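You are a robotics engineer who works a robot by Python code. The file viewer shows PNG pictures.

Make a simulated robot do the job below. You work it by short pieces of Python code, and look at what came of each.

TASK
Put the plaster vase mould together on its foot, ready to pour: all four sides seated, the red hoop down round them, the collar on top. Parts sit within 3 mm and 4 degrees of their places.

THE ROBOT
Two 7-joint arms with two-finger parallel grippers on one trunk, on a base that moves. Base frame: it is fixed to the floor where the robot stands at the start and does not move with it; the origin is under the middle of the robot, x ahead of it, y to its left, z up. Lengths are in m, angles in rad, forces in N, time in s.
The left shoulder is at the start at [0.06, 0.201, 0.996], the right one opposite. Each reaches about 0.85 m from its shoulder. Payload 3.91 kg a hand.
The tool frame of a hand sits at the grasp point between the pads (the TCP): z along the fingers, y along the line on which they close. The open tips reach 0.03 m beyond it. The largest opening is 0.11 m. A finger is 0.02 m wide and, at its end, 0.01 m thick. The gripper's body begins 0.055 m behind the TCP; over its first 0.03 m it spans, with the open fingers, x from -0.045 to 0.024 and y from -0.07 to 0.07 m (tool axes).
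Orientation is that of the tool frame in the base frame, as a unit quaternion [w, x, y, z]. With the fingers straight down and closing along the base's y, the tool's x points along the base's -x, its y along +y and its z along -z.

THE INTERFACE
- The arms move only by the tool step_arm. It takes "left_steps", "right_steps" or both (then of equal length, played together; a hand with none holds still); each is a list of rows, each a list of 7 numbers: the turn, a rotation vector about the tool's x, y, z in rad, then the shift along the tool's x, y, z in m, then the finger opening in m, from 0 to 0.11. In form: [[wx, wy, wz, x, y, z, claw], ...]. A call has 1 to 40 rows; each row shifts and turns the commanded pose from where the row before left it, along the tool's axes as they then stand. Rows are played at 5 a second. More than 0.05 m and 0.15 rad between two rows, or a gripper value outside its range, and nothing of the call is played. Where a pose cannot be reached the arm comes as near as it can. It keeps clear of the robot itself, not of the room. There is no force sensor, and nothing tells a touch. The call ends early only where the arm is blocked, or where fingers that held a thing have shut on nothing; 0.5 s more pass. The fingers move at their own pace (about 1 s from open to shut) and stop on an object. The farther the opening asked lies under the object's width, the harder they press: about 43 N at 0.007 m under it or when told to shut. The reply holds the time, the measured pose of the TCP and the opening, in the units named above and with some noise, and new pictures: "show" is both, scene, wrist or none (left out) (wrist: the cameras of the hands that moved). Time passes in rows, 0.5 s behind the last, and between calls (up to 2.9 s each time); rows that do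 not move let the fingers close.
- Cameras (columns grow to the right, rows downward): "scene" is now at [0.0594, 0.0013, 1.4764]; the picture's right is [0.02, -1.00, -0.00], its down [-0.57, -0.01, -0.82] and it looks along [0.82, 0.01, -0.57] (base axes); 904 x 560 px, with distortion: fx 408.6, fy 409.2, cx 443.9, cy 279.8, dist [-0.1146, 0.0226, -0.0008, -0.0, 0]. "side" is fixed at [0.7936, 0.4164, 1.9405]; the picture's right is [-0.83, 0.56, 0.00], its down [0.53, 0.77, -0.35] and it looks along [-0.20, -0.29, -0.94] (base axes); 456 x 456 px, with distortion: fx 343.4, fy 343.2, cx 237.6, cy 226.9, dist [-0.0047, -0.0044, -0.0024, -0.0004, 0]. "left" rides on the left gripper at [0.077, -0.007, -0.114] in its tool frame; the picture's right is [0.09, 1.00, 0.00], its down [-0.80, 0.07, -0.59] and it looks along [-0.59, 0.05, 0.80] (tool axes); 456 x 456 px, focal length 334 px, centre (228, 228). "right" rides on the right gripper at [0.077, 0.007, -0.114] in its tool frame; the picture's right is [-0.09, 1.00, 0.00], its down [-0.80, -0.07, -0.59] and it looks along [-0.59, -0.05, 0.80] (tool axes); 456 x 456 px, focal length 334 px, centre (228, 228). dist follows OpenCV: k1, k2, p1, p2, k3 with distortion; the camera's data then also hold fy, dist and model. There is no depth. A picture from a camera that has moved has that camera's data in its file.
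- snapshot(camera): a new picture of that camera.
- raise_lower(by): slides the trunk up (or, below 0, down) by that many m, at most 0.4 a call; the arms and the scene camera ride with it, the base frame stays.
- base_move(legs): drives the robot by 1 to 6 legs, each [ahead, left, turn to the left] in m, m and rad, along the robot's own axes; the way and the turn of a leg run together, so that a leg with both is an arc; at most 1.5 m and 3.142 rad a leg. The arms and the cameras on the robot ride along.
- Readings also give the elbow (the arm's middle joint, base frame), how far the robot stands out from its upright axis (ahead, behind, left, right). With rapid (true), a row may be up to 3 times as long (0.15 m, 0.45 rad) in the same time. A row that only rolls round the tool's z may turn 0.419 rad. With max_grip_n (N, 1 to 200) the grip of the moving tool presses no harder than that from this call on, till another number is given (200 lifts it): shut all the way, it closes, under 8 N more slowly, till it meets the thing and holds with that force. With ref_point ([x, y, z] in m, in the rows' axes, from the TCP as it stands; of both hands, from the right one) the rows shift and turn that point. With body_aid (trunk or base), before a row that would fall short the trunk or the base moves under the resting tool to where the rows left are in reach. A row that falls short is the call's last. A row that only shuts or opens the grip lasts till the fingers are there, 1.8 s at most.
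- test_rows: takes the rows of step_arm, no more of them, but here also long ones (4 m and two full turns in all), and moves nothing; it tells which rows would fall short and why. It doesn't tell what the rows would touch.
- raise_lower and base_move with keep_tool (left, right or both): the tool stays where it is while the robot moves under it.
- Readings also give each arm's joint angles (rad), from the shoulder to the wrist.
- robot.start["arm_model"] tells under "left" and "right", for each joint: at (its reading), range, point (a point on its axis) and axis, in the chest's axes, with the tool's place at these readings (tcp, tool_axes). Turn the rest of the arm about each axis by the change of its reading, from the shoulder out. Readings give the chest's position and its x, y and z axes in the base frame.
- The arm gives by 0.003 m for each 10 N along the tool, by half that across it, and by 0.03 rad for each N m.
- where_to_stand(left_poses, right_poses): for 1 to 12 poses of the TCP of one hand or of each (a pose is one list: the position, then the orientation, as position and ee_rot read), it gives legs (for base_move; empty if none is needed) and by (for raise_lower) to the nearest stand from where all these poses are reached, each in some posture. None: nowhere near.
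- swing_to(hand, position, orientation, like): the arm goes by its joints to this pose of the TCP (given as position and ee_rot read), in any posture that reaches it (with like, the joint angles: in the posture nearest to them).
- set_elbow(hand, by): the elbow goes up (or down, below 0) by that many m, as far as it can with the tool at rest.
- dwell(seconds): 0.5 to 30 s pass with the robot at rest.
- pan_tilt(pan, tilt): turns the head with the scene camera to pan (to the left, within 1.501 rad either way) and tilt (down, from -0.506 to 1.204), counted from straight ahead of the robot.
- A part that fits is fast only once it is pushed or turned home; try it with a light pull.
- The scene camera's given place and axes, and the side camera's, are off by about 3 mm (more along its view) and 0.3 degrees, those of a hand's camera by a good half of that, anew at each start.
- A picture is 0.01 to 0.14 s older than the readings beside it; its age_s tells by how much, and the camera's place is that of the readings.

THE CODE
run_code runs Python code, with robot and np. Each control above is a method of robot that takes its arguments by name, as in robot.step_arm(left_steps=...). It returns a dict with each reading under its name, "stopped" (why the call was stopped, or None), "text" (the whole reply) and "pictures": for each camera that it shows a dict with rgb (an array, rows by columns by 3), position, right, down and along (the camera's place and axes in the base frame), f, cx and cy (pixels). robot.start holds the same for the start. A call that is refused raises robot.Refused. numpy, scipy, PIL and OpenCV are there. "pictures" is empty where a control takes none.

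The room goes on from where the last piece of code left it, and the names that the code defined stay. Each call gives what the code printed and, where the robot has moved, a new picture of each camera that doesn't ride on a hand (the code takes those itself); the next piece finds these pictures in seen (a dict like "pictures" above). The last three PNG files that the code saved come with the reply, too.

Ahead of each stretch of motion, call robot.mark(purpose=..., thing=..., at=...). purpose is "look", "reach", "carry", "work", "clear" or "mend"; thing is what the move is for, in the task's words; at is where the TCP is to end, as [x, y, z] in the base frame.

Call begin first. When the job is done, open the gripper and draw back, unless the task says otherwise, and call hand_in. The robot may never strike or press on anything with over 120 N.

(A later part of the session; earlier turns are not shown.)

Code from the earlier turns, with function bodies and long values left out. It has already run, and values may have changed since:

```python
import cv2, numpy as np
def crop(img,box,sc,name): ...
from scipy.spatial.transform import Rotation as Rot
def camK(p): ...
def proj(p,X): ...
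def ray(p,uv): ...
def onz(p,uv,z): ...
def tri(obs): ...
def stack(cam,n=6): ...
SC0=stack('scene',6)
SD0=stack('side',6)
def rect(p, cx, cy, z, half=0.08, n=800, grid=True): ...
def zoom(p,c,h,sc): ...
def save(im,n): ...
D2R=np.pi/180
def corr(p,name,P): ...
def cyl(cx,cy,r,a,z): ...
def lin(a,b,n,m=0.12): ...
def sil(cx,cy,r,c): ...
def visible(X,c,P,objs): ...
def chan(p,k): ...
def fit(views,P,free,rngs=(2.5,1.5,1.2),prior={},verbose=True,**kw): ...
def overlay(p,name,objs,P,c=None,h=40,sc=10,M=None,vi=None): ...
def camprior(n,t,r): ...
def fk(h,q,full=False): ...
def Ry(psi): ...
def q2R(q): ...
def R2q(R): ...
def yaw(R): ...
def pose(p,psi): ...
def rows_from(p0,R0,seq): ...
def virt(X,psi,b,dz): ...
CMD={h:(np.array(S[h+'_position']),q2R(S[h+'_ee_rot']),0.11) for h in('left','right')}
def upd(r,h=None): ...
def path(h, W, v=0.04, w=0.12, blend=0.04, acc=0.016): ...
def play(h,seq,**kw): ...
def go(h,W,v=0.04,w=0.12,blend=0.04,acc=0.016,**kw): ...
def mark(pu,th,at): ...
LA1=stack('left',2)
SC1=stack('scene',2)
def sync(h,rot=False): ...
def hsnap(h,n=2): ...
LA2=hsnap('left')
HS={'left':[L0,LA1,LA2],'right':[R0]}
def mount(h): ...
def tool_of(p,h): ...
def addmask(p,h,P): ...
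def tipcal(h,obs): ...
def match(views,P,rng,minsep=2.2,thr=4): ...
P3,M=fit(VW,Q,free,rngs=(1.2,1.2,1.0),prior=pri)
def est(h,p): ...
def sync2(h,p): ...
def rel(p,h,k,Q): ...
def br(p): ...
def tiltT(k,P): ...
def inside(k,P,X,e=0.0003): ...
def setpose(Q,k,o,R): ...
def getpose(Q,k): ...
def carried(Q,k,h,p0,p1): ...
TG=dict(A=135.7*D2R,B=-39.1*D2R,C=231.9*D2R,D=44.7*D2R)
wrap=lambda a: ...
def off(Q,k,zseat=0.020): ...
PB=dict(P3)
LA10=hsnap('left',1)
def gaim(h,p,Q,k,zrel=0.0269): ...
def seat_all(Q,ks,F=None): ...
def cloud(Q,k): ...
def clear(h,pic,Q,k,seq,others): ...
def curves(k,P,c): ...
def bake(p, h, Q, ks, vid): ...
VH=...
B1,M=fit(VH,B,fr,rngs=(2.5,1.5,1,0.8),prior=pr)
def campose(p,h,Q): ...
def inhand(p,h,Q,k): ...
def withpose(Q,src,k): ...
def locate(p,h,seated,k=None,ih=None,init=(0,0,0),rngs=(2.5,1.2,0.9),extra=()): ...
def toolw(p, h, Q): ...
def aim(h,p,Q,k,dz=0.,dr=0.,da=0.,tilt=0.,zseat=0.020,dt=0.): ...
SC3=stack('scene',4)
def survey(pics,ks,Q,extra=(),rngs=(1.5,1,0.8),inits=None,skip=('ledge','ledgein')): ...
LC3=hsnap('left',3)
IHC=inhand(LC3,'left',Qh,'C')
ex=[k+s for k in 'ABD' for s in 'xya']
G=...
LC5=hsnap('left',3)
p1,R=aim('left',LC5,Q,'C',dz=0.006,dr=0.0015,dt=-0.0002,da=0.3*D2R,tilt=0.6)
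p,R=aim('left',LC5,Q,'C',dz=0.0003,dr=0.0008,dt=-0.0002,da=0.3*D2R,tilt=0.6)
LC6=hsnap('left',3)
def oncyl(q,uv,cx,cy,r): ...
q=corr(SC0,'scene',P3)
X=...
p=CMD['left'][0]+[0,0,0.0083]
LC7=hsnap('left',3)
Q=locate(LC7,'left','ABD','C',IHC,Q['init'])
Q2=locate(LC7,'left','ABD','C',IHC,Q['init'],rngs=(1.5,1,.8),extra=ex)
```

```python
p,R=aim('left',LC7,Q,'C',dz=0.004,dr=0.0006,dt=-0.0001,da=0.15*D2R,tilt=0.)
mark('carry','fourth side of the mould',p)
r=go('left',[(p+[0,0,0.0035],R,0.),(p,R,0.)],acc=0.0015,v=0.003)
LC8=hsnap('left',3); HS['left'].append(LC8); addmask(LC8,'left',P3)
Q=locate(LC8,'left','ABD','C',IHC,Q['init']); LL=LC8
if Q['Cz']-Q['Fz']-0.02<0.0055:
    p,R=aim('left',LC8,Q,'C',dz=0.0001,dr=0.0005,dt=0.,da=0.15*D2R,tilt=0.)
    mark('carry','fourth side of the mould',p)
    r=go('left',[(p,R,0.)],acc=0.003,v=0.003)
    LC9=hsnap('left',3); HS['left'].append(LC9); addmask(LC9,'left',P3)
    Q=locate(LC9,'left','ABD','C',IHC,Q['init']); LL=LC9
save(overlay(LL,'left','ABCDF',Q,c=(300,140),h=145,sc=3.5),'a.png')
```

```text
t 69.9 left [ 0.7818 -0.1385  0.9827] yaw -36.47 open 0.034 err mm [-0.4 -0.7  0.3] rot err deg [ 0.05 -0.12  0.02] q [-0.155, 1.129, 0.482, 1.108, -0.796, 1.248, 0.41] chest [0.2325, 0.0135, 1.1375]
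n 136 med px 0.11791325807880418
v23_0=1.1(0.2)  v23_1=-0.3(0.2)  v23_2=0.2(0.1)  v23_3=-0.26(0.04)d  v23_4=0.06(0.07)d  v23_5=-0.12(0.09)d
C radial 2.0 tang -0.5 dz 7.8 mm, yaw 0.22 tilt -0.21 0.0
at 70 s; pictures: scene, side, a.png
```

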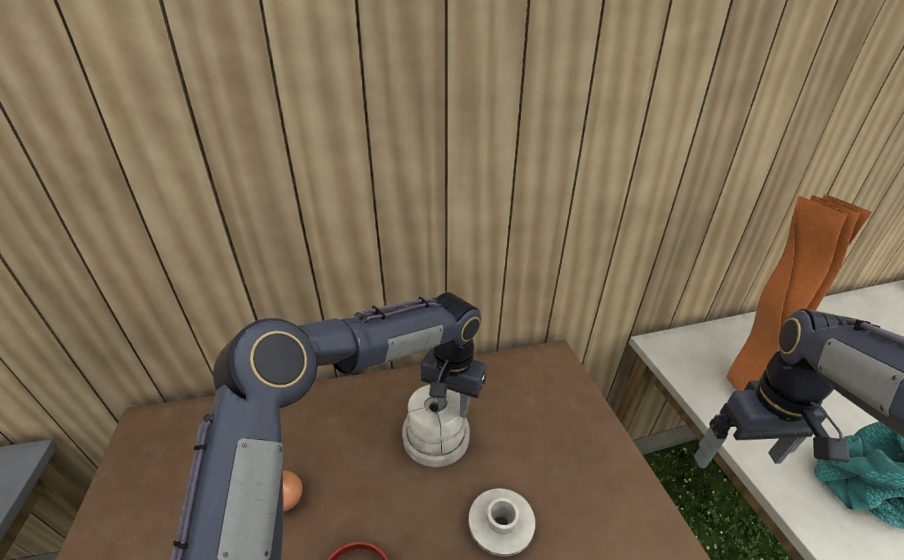

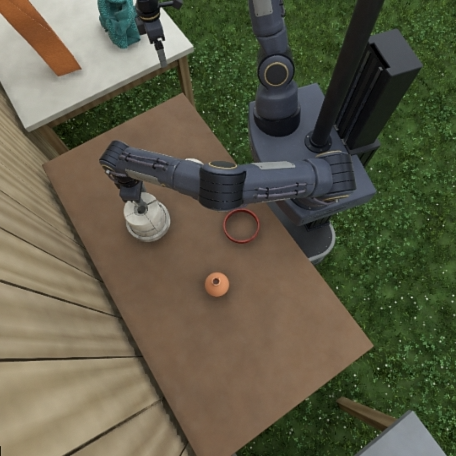

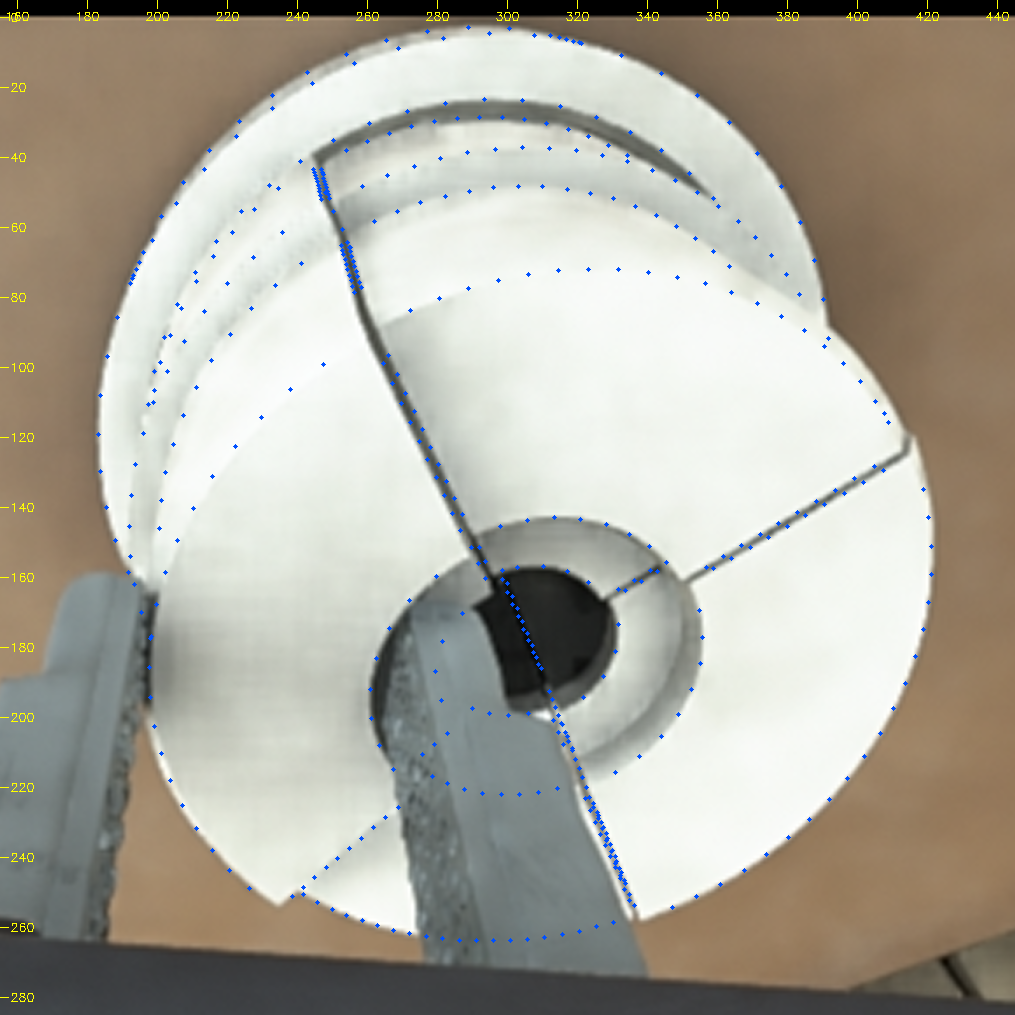

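```python
QC8=dict(Q)
save(np.vstack([np.hstack([zoom(p,(222,80),48,5) for p in (LC3,LC5,LC7,LC8)]),np.hstack([zoom(p,(240,215),48,5) for p in (LC3,LC5,LC7,LC8)])]),'a.png')
SC4=stack('scene',4); SD4=stack('side',3)
save(np.hstack([zoom(SC3,(437,428),42,9),zoom(SC4,(437,428),42,9)]),'b.png')
```

```text
scene pos sd [0. 0. 0.] px sd 0.6032390878882461
side pos sd [0.00000000e+00 5.55111512e-17 0.00000000e+00] px sd 0.5378434090372802
at 70 s; pictures: a.png, b.png
```

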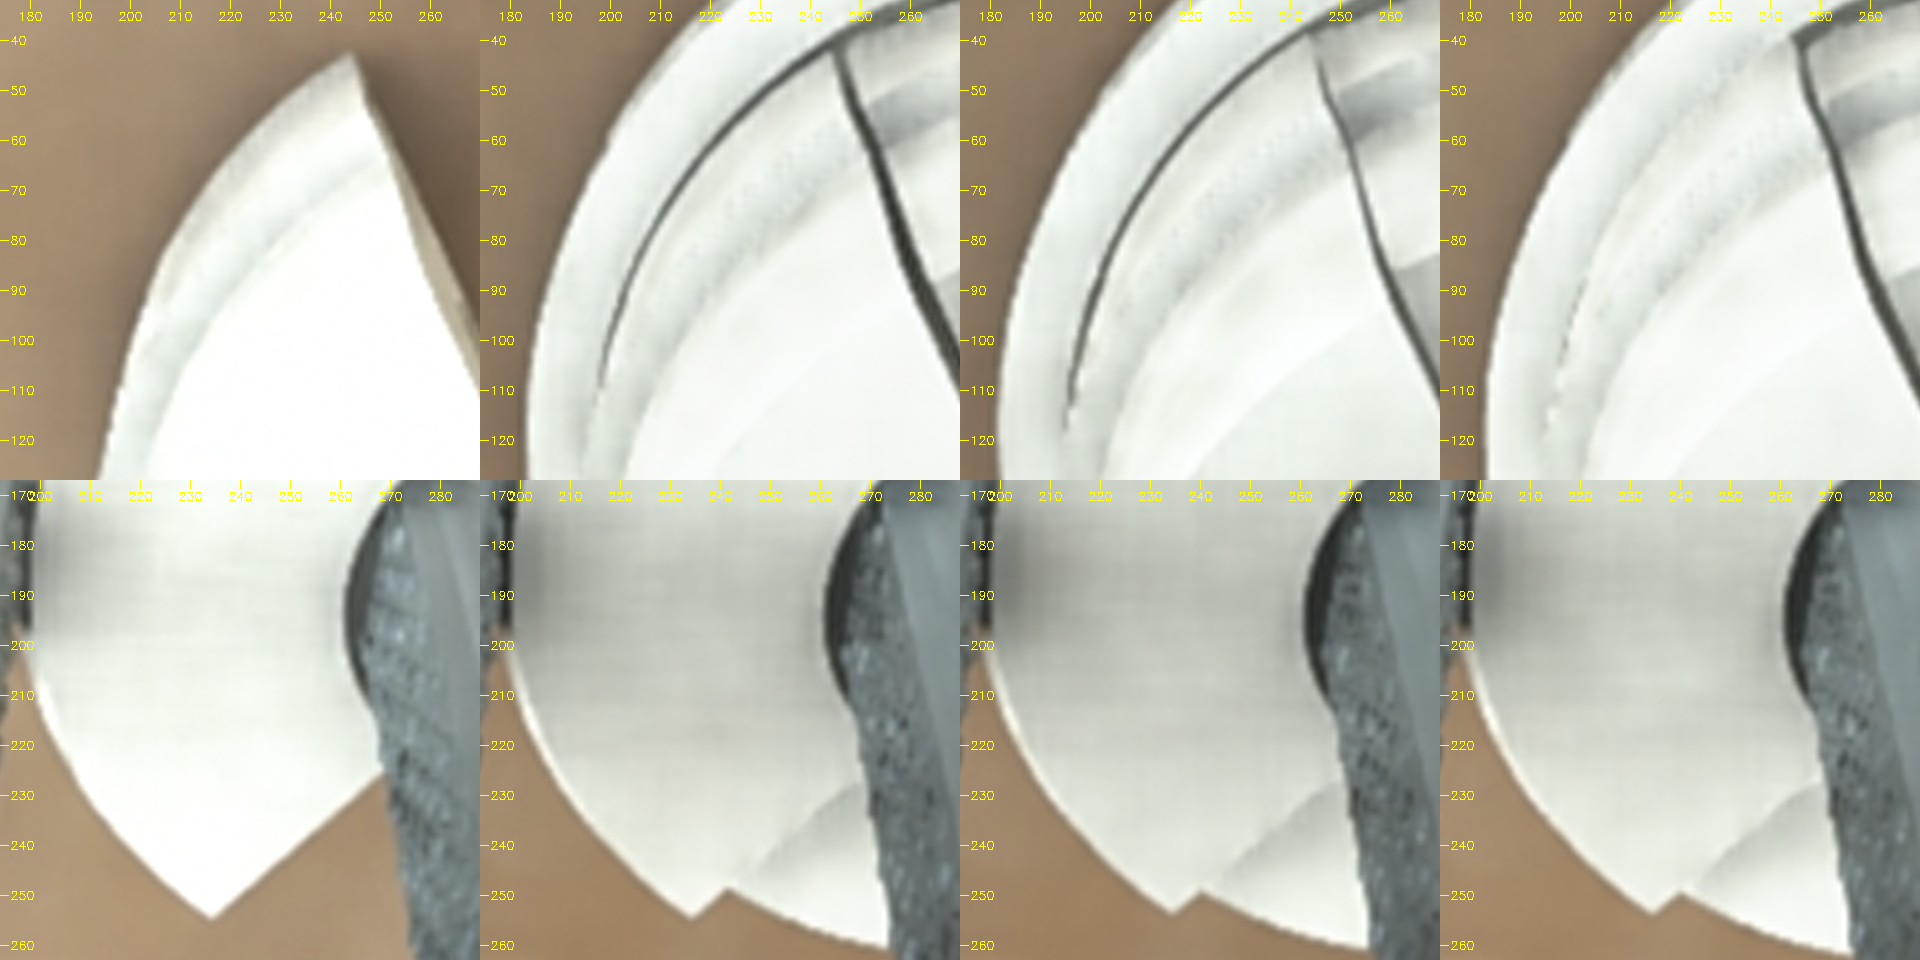

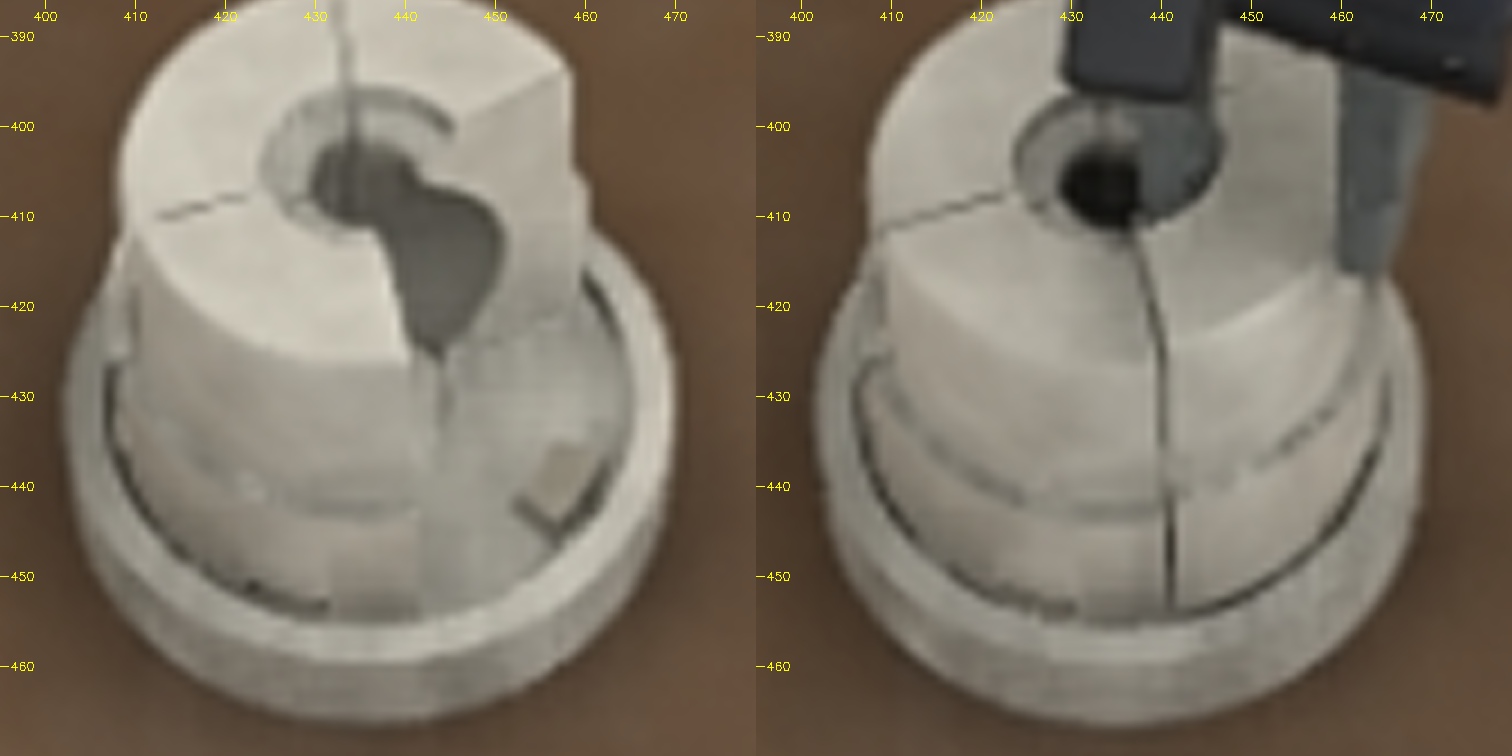

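```python
t,R=toolw(LC8,'left',Q); o,Ro=getpose(Q,'C'); pv=t+R@[0,0,0.028]; dR=Rot.from_rotvec(R[:,1]*0.85*D2R).as_matrix()
setpose(Q,'C',dR@(o-pv)+pv,dR@Ro); IHC0=IHC; IHC=inhand(LC8,'left',Q,'C'); off(Q,'C')
o,Ro=getpose(Q,'C'); w=Q['Cw']/2
print(proj(corr(LC8,'left',Q),np.array([[.06*np.cos(w),-.06*np.sin(w),0],[.0531*np.cos(w),.0531*np.sin(w),.0901]])@Ro.T+o))
p,R=aim('left',LC8,Q,'C',dz=0.0085,dr=0.0003,dt=0.0002,da=0.1*D2R,tilt=1.); p=p+[0,0,0.0035]
print((p-CMD['left'][0])*1e3)
mark('mend','fourth side of the mould',p)
p0,R0c,_=CMD['left']
r=play('left',[(p0+[0,0,0.004],R0c,0.),(p,R,0.),(p,R,0.)])
LC9=hsnap('left',3); HS['left'].append(LC9); addmask(LC9,'left',P3)
Q=locate(LC9,'left','ABD','C',IHC,Q['init'])
save(np.hstack([overlay(LC9,'left','ABCDF',Q,c=(300,140),h=140,sc=3),zoom(LC9,(240,80),60,7)]),'a.png')
```

```text
C radial 2.0 tang -1.8 dz 7.8 mm, yaw 0.22 tilt 0.29 0.69
[[244.67434225  40.12398517]
 [233.98818253 254.13323615]]
[1.18910464 0.78903433 4.10237788]
t 70.7 left [ 0.7824 -0.1368  0.985 ] yaw -36.47 open 0.034 err mm [-1.   0.2 -1.5] rot err deg [0.2  0.14 0.14] q [-0.154, 1.119, 0.478, 1.121, -0.798, 1.237, 0.412] chest [0.2329, 0.0134, 1.1373]
n 139 med px 0.19061345694188422
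v24_0=1.4(0.2)  v24_1=-2.3(0.2)  v24_2=0.9(0.1)  v24_3=-0.45(0.05)d  v24_4=-0.32(0.07)d  v24_5=0.13(0.10)d
C radial -0.3 tang -1.0 dz 9.2 mm, yaw 0.50 tilt 0.34 0.37
at 71 s; pictures: scene, side, a.png
```

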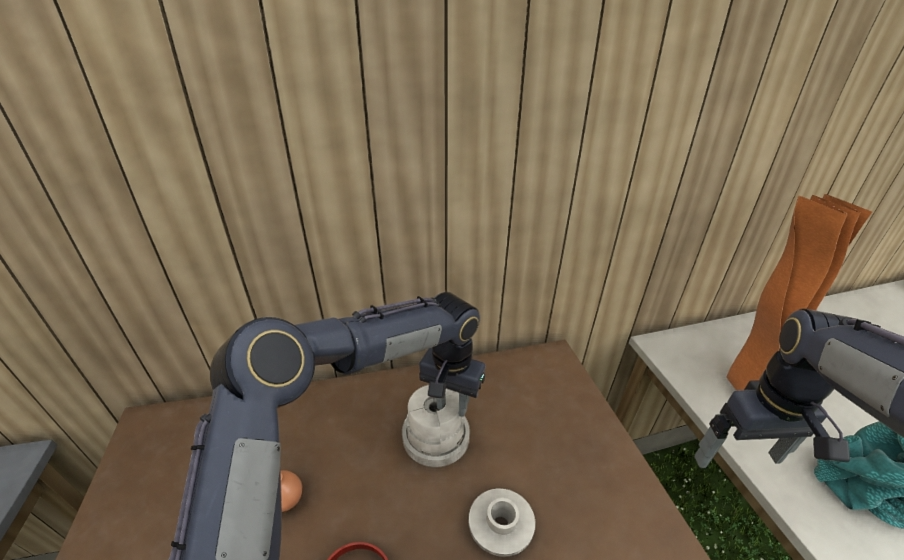

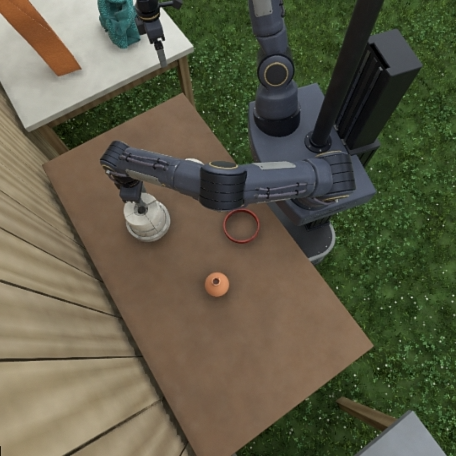

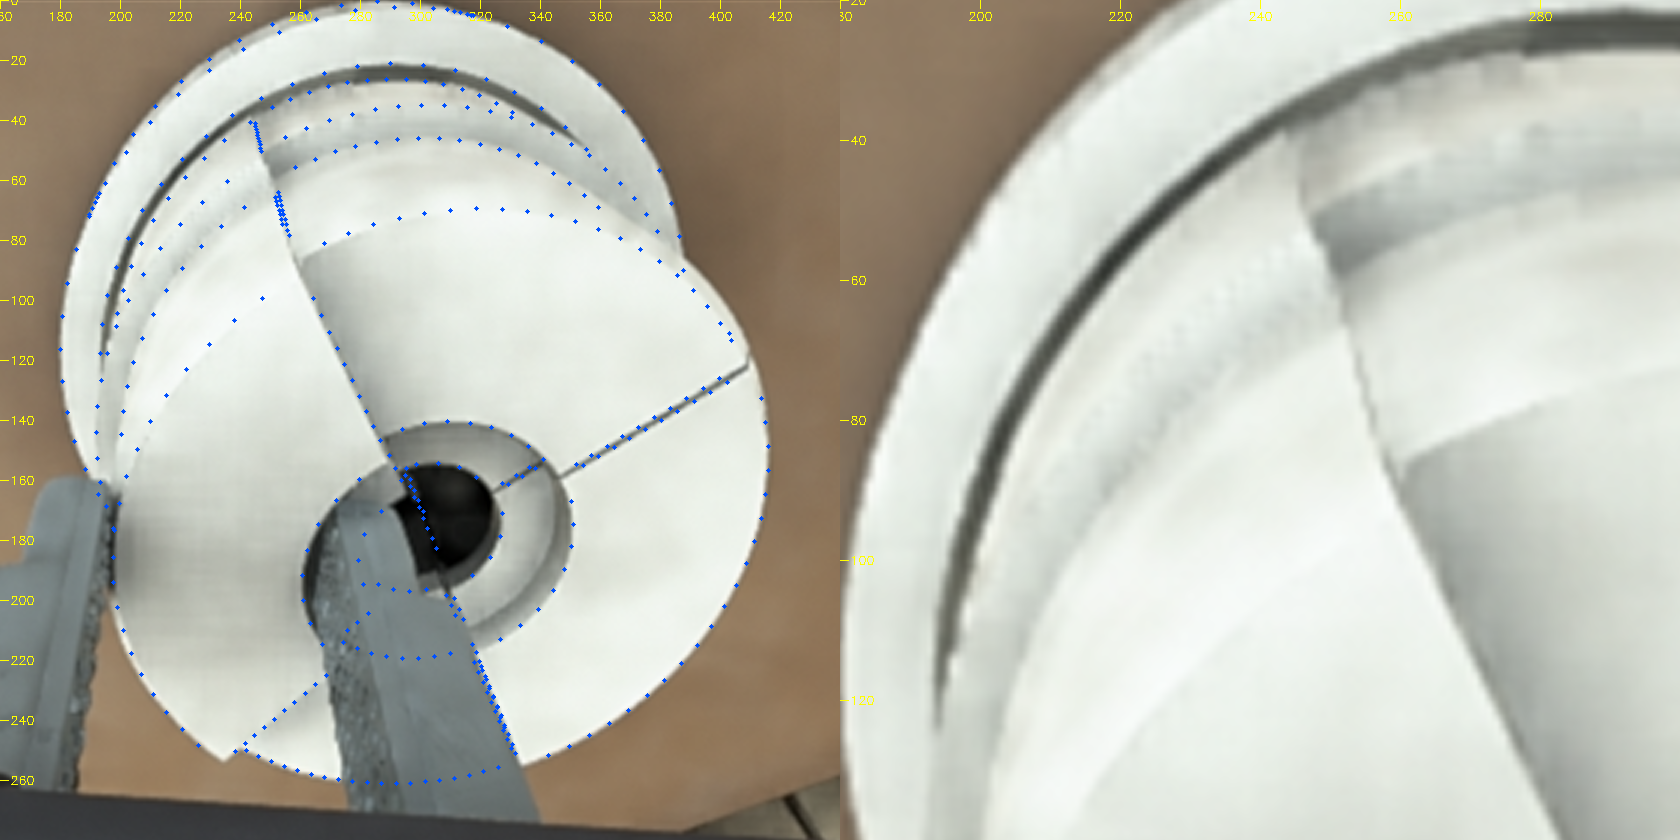

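```python
p,R=aim('left',LC9,Q,'C',dz=0.0045,dr=-0.0003,dt=-0.0004,da=0.5*D2R,tilt=0.)
mark('carry','fourth side of the mould',p)
r=go('left',[(p,R,0.)],acc=0.003,v=0.003)
LC10=hsnap('left',3); HS['left'].append(LC10); addmask(LC10,'left',P3)
Q=locate(LC10,'left','ABD','C',IHC,Q['init']); LL=LC10
if Q['Cz']-Q['Fz']-0.02<0.0062:
    p=CMD['left'][0]-[0,0,Q['Cz']-Q['Fz']-0.02]
    mark('carry','fourth side of the mould',p)
    r=go('left',[(p,R,0.)],acc=0.003,v=0.003)
    LC11=hsnap('left',3); HS['left'].append(LC11); addmask(LC11,'left',P3)
    Q=locate(LC11,'left','ABD','C',IHC,Q['init']); LL=LC11
save(np.hstack([overlay(LL,'left','ABCDF',Q,c=(300,140),h=140,sc=3),zoom(LL,(300,140),140,3)]),'a.png')
```

```text
t 71.5 left [ 0.784  -0.1397  0.9799] yaw -36.47 open 0.034 err mm [ 0.1 -2.4 -1.9] rot err deg [0.31 0.1  0.14] q [-0.154, 1.129, 0.475, 1.119, -0.801, 1.229, 0.414] chest [0.233, 0.0134, 1.1373]
n 84 med px 0.3738399392781118
v25_0=3.4(0.4)  v25_1=-0.6(0.4)  v25_2=-2.7(0.2)  v25_3=-0.12(0.08)d  v25_4=0.14(0.11)d  v25_5=0.14(0.13)d
C radial 0.2 tang 2.8 dz 2.1 mm, yaw 0.31 tilt -0.09 0.33
t 72.1 left [ 0.7833 -0.1365  0.9792] yaw -36.47 open 0.034 err mm [-0.6  0.8 -0.5] rot err deg [0.31 0.1  0.14] q [-0.154, 1.131, 0.473, 1.119, -0.801, 1.227, 0.414] chest [0.233, 0.0133, 1.1373]
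n 131 med px 0.18586709246185545
v26_0=3.3(0.2)  v26_1=-1.1(0.2)  v26_2=-0.4(0.1)  v26_3=-0.47(0.05)d  v26_4=-0.14(0.07)d  v26_5=0.13(0.09)d
C radial -0.0 tang -0.0 dz 1.8 mm, yaw 0.52 tilt 0.29 0.4
at 72 s; pictures: scene, side, a.png
```

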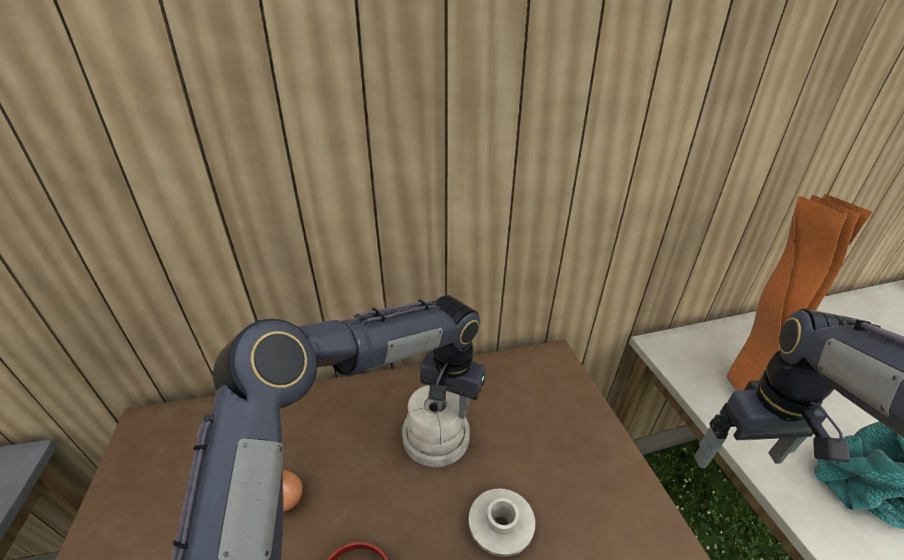

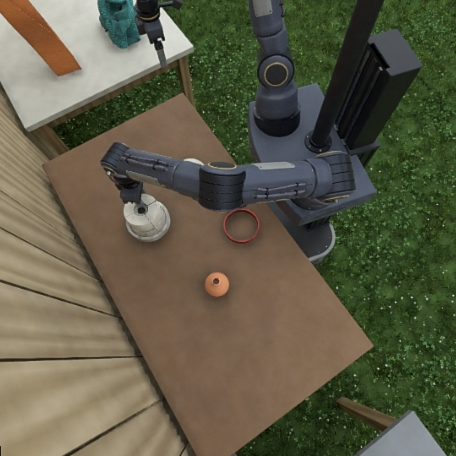

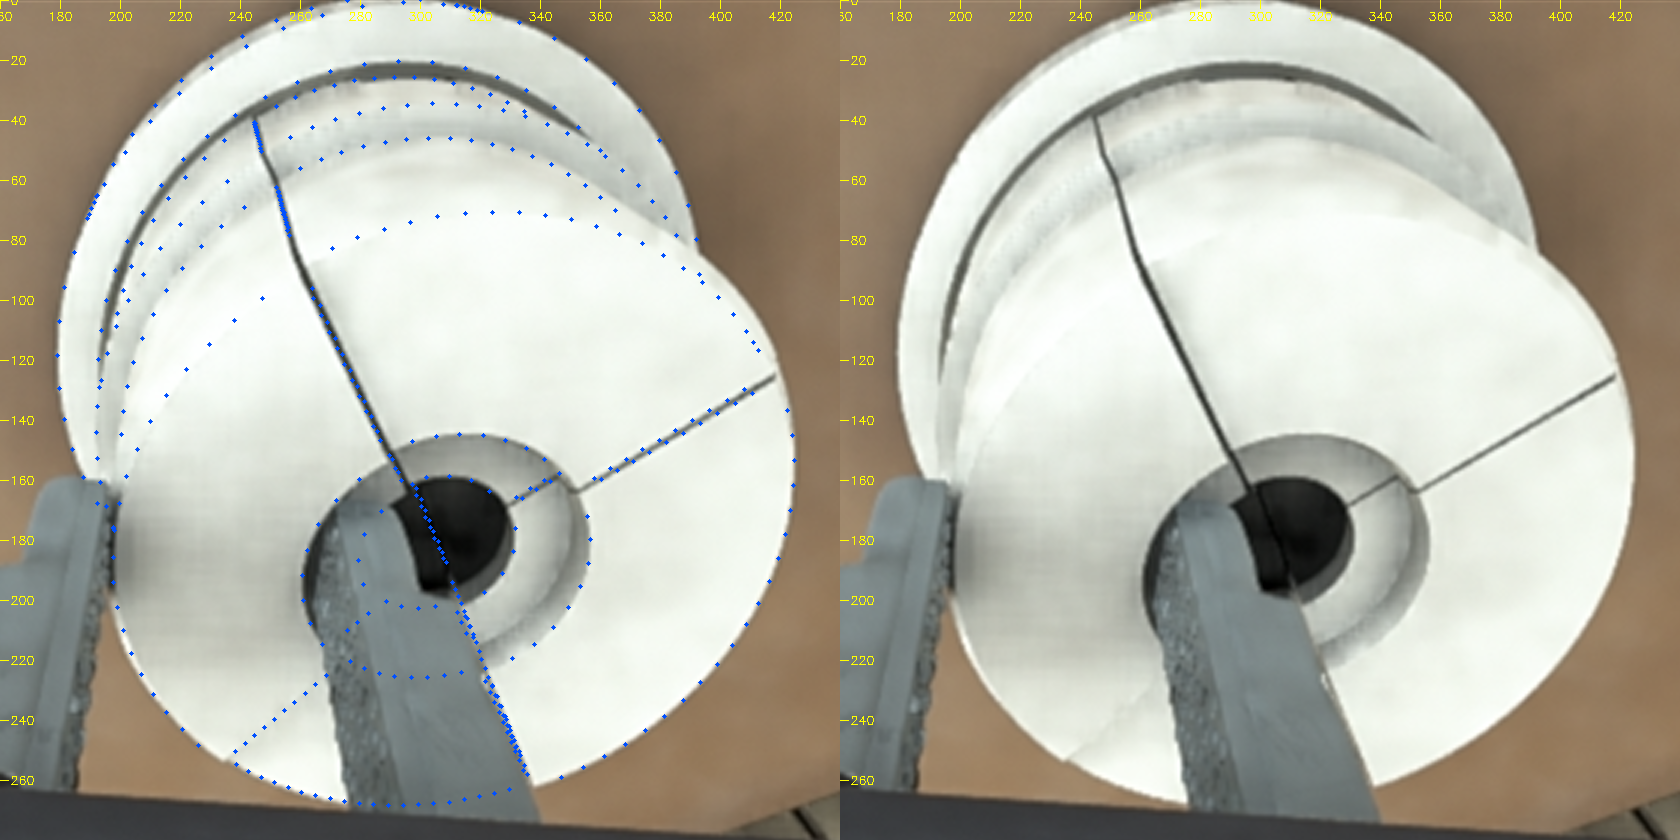

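```python
p0=CMD['left'][0]-[0,0,0.0012]; R0c=CMD['left'][1]
psH=-20*D2R; hov=np.array([PB['Hx']-0.002,PB['Hy']+0.002,0.907])-0.046*Ry(psH)[:,0]
old=CMD['left']; CMD['left']=(p0,R0c,0.044)
seq=path('left',[(p0+[0,0,0.055],R0c,0.044),(hov+[0.02,-0.02,0.085],psH,0.11),(hov,psH,0.11)],blend=0.028); CMD['left']=old
tr=robot.test_rows(left_steps=rows_from(*old[:2],seq+[(hov+[-0.008,0.003,-0.035],Ry(psH),0.11)]))['text']; print(tr)
mark('clear','fourth side of the mould',p0+[0,0,0.04])
r=play('left',[(p0,R0c,0.0),(p0,R0c,0.044)])
LC12=hsnap('left',2); HS['left'].append(LC12); addmask(LC12,'left',P3)
G=withpose(G,Q,'C'); G.update(Cz=G['Fz']+0.02,C3=0.,C4=0.)
Q=locate(LC12,'left','ABCD',init=Q['init'],extra=[k+s for k in 'ACD' for s in 'xy']); [off(Q,k) for k in 'ABCD']
save(zoom(LC12,(300,140),140,3),'a.png')
```

```text
every row is in reach
t 73.0 left [ 0.784  -0.1384  0.9769] yaw -36.47 open 0.044 err mm [ 0.1 -1.1 -1.6] rot err deg [0.31 0.1  0.14] q [-0.154, 1.134, 0.471, 1.117, -0.801, 1.225, 0.414] chest [0.2328, 0.0134, 1.1373]
n 200 med px 0.171389809617675
v27_0=-0.3(0.2)  v27_1=-0.6(0.3)  v27_2=-0.4(0.1)  v27_3=0.03(0.07)d  v27_4=0.03(0.07)d  v27_5=-0.28(0.05)d  Ax=803.2(0.1)  Ay=-106.7(0.1)  Cx=804.4(0.1)  Cy=-107.8(0.1)  Dx=805.9(0.1)  Dy=-107.6(0.1)
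A radial 2.9 tang 1.0 dz -0.0 mm, yaw 0.64 tilt 0.0 0.0
B radial -0.4 tang -1.2 dz -0.0 mm, yaw 1.31 tilt 0.0 0.0
C radial 0.8 tang -1.3 dz -0.0 mm, yaw 0.52 tilt 0.0 0.0
D radial 0.2 tang 0.3 dz -0.0 mm, yaw -0.01 tilt 0.0 0.0
at 73 s; pictures: scene, side, a.png
```

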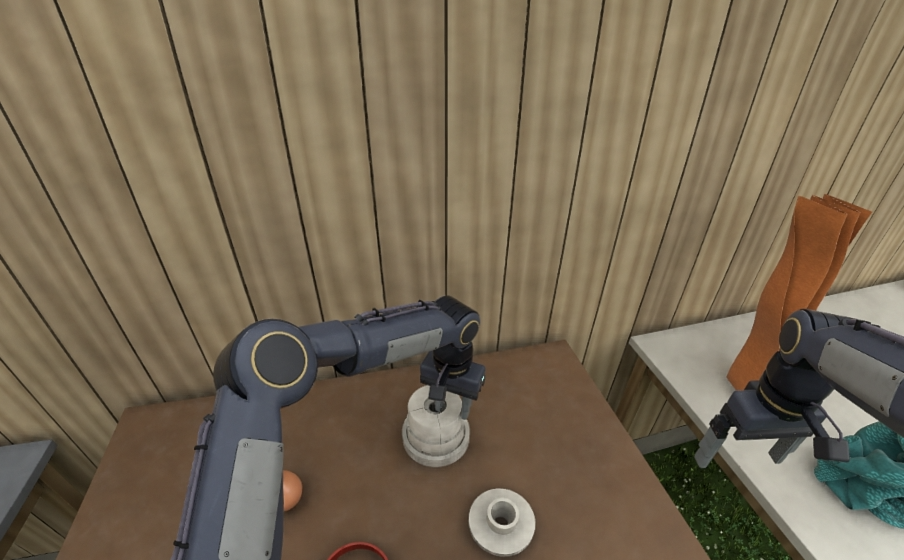

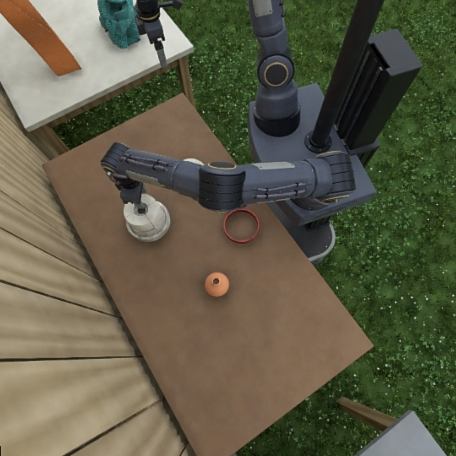

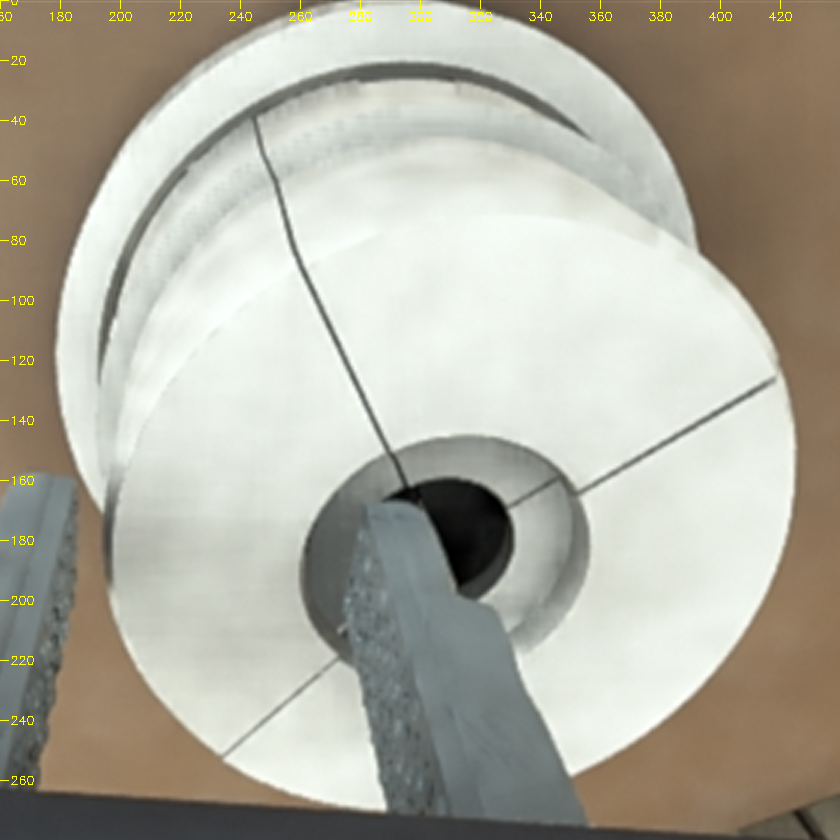

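```python
for k in 'ABCD': G.update({k+'x':G['Fx']+0.0003*np.cos(TG[k]),k+'y':G['Fy']+0.0003*np.sin(TG[k]),k+'a':TG[k]+0.3*D2R})
mark('reach','red hoop',hov)
r=play('left',seq)
LH1=hsnap('left',3); HS['left'].append(LH1); addmask(LH1,'left',P3)
Q,M=fit([(LH1,'left','H')],dict(G,Hx=G['Hx']-.002,Hy=G['Hy']+.002),['Hx','Hy','Hz'],rngs=(3,2,1.2))
Q,M=fit([(LH1,'left','H')],Q,['Hx','Hy','Hz','Hr','Hh'],rngs=(1.5,1))
def hrel(p,h,k,Q):
    t,R=toolw(p,h,Q); o,Ro=getpose(Q,k); print('tool',t.round(4),k,'in tool, mm',(R.T@(o-t)*1e3).round(1),'axis',((R.T@Ro[:,2])[:2]/D2R).round(2))
hrel(LH1,'left','H',Q)
save(overlay(LH1,'left','H',Q,c=(228,228),h=228,sc=2.6)[:780],'a.png')
SC5=stack('scene',4); SD5=stack('side',3)
Q5=survey([(SC5,'scene')],'ABCD',G,inits=[(0,.0046,.001)])
save(np.hstack([zoom(SC5,(437,425),45,7),zoom(SD5,(147,220),30,10.5)]),'b.png')
```

```text
t 76.5 left [0.5975 0.0674 0.9054] yaw -19.92 open 0.1097 err mm [ 0.2  0.8 -1.6] rot err deg [-0.13 -0.09  0.08] q [0.04, 0.695, 0.222, 2.236, -1.105, 0.55, 1.094] chest [0.2324, 0.014, 1.1373]
n 86 med px 0.6143996554836632
Hx=553.1(0.1)  Hy=83.5(0.1)  Hz=3.9(0.1)
n 82 med px 0.4064745321977978
Hx=553.6(0.1)  Hy=83.4(0.1)  Hz=3.0(0.3)  Hr=56.9(0.1)  Hh=19.5(0.2)
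tool [0.5978 0.0669 0.9056] H in tool, mm [47.3  0.4 63.5] axis [-0.17 -0.09]
scene pos sd [0. 0. 0.] px sd 0.6027522848995132
side pos sd [0.00000000e+00 5.55111512e-17 0.00000000e+00] px sd 0.5368487564426181
n 169 med px 0.08446883112734399
Ax=804.7(0.5)  Ay=-107.2(0.4)  Aa=135.84(5.45)d  Bx=804.7(0.6)  By=-108.0(0.6)  Ba=-38.60(5.69)d  Cx=805.0(0.5)  Cy=-107.6(0.3)  Ca=233.73(5.12)d  Dx=805.2(0.5)  Dy=-106.8(0.3)  Da=45.26(5.16)d  v28_0=1.2(0.9)  v28_1=4.4(0.2)  v28_2=-1.3(1.5)
A radial 1.5 tang 0.4 dz -0.0 mm, yaw 0.14 tilt 0.0 0.0
B radial -1.0 tang -0.8 dz -0.0 mm, yaw 0.50 tilt 0.0 0.0
C radial 0.4 tang -1.0 dz -0.0 mm, yaw 1.83 tilt 0.0 0.0
D radial 0.2 tang 1.4 dz -0.0 mm, yaw 0.56 tilt 0.0 0.0
at 77 s; pictures: scene, side, a.png, b.png
```

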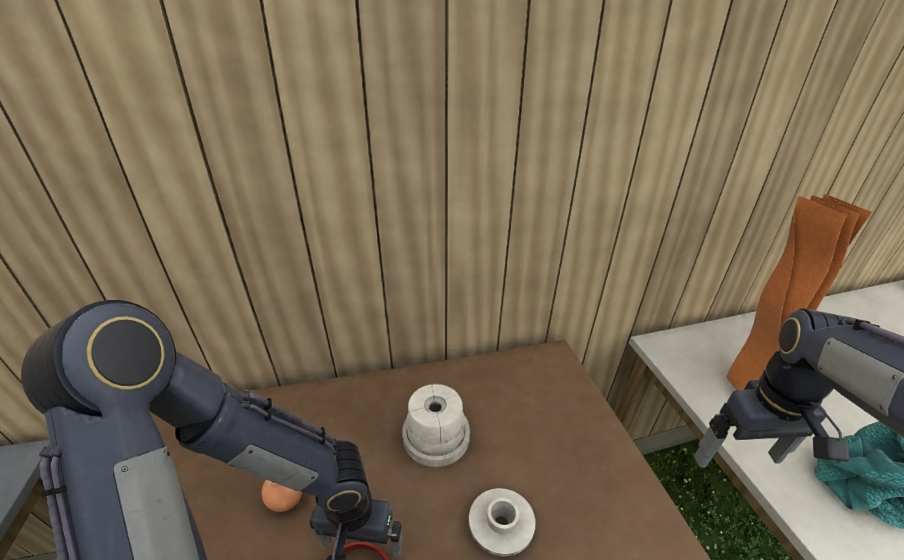

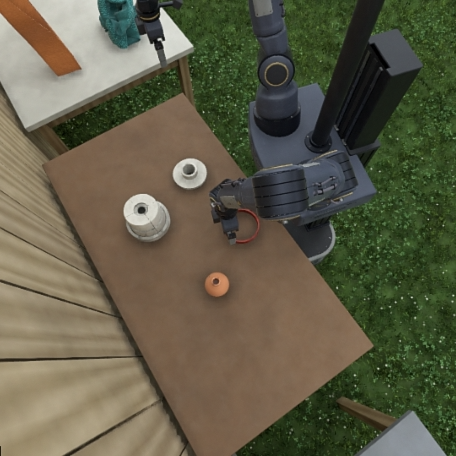

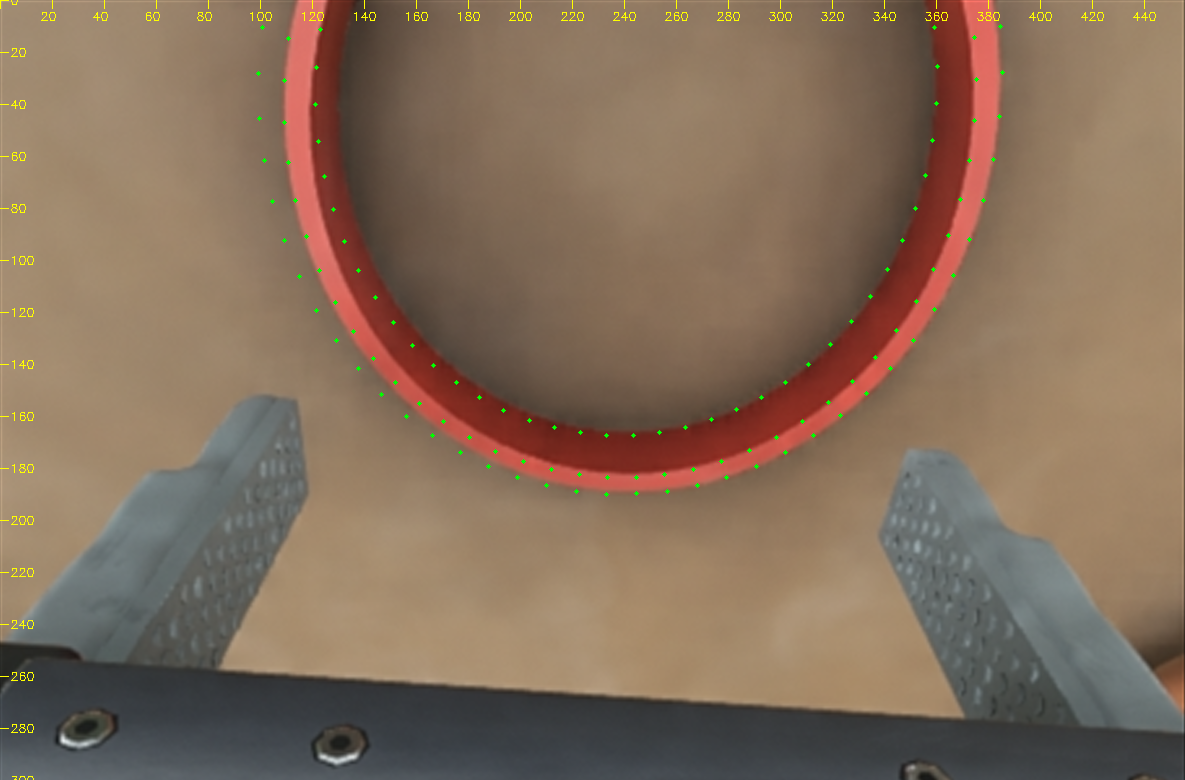

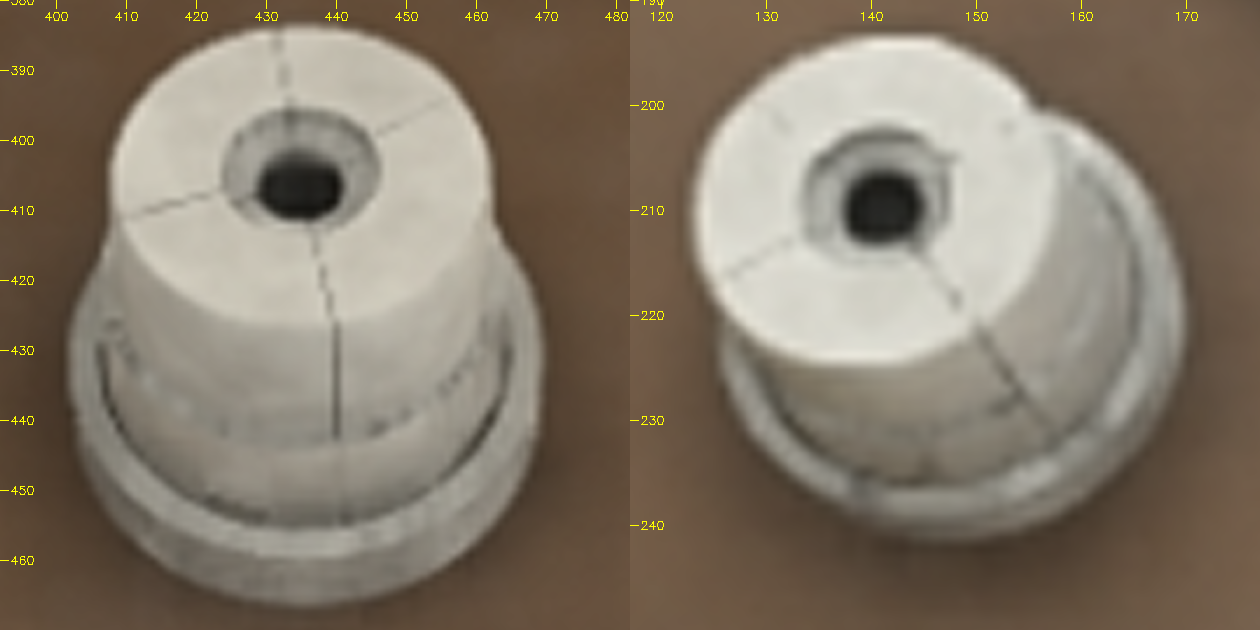

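```python
Q0=dict(Q,Hz=-0.0005,HR=0.060,Hr=0.0558,Hh=0.020); Q0['Hx']+=0.0007; Q0['Hy']+=0.002
Q,M=fit([(LH1,'left','H')],Q0,['Hx','Hy','Hz'],rngs=(2,1.5))
Q,M=fit([(LH1,'left','H')],Q,['Hx','Hy','Hz','Hr','Hh'],rngs=(1.5,1)); hrel(LH1,'left','H',Q); QH1=dict(Q)
for p in (LA1,LA2):
    _,M=fit([(p,'left','H')],dict(Q,Hx=G['Hx'],Hy=G['Hy'],Hz=0.),['Hx','Hy','Hz'],rngs=(1.2,1,1))
# outer size from the fixed cameras, by redness of the outline
for p,n in ((SC0,'scene'),(SC1,'scene'),(SD0,'side')):
    f=p['f32']; red=np.clip((f[...,0]-f[...,1]*1.38),0,25)*4; pp=dict(p,f32=np.dstack([red]*3),skip=('topi',))
    _,M=fit([(pp,n,'H')],dict(Q,Hz=0.,Hx=G['Hx'],Hy=G['Hy']+.002),['Hx','Hy','HR','Hr'],rngs=(1,1),minsep=0.3,thr=15)
save(overlay(LH1,'left','H',QH1,c=(228,228),h=228,sc=2.6)[:780],'a.png')
```

```text
n 116 med px 0.1077659723749931
Hx=555.9(0.0)  Hy=84.9(0.0)  Hz=-0.5(0.1)
n 116 med px 0.061664958040667725
Hx=555.9(0.0)  Hy=84.9(0.0)  Hz=-0.2(0.2)  Hr=55.8(0.0)  Hh=19.6(0.1)
tool [0.5978 0.0669 0.9056] H in tool, mm [45.8  2.6 66.7] axis [-0.17 -0.09]
n 56 med px 0.121562346230059
Hx=554.3(0.1)  Hy=83.4(0.2)  Hz=-0.1(0.4)
n 78 med px 0.11746895630825359
Hx=555.5(0.1)  Hy=83.8(0.2)  Hz=1.1(0.2)
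n 93 med px 0.13505468864439868
Hx=557.0(0.1)  Hy=81.4(0.1)  HR=61.3(0.1)  Hr=53.8(0.2)
n 95 med px 0.11524286566787245
Hx=557.1(0.1)  Hy=81.4(0.1)  HR=61.1(0.1)  Hr=54.0(0.2)
n 92 med px 0.10272669936410157
Hx=558.2(0.2)  Hy=82.0(0.2)  HR=60.6(0.2)  Hr=54.5(0.3)
at 77 s; pictures: a.png
```

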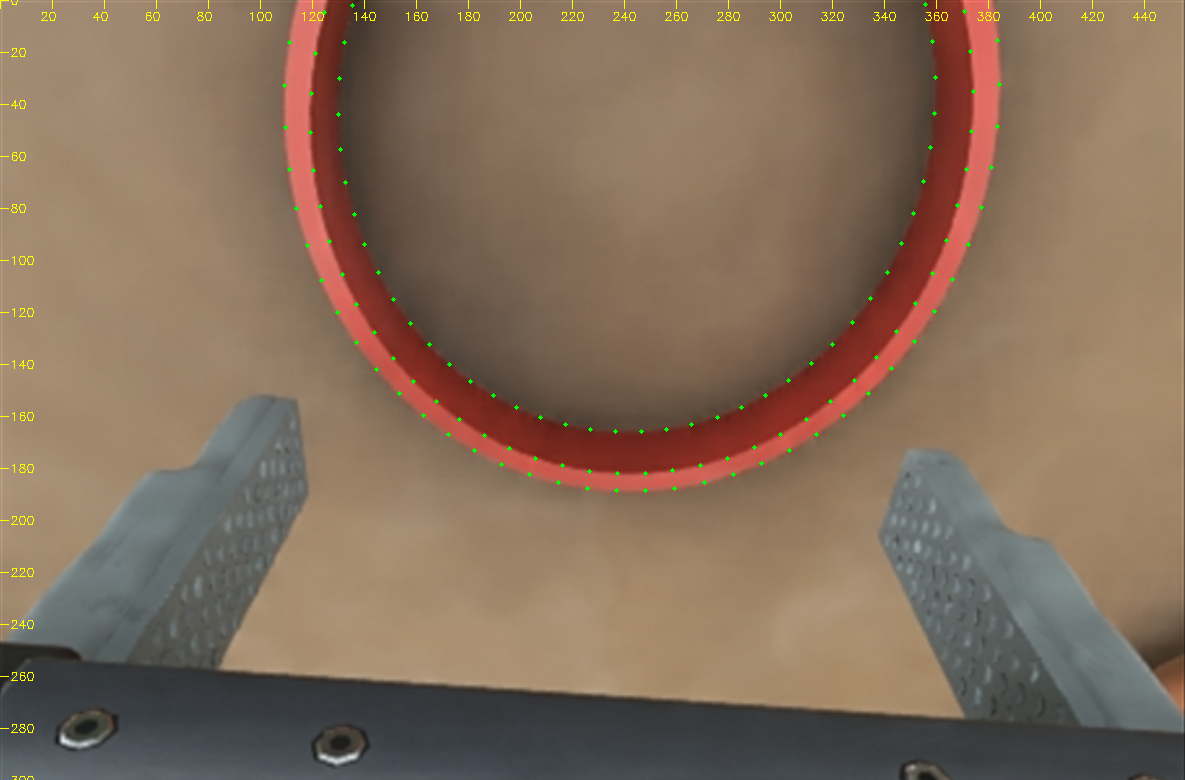

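```python
G.update(HR=0.060,Hr=0.0558,Hh=0.0197)
t,R=tool_of(LH1,'left'); o,_=getpose(QH1,'H'); Rc=CMD['left'][1]
def at(x,z): return CMD['left'][0]+(o-Rc@np.array([x,0,z])-t)
gp=at(0.0338,0.0342)
mark('reach','red hoop',gp)
r=go('left',[(at(0.042,0.046),Rc,0.11),(at(0.039,0.0345),Rc,0.11),(gp,Rc,0.11)],acc=0.006)
LH2=hsnap('left',2); HS['left'].append(LH2); addmask(LH2,'left',P3)
Q,M=fit([(LH2,'left','H')],QH1,['Hx','Hy','Hz'],rngs=(2.2,1.5,1)); hrel(LH2,'left','H',Q)
save(overlay(LH2,'left','H',Q,c=(228,228),h=228,sc=2.2)[:660],'a.png')
```

```text
t 77.8 left [0.5882 0.0729 0.8725] yaw -19.92 open 0.1097 err mm [ 1.1 -0.1 -1.9] rot err deg [-0.13 -0.09  0.08] q [-0.005, 0.796, 0.112, 2.258, -1.318, 0.44, 1.292] chest [0.2323, 0.0139, 1.1376]
n 116 med px 0.10950505539013561
Hx=555.4(0.0)  Hy=85.9(0.0)  Hz=0.4(0.0)
tool [0.5871 0.0736 0.8716] H in tool, mm [34.1  0.9 32. ] axis [-0.24 -0.19]
at 78 s; pictures: scene, side, a.png
```

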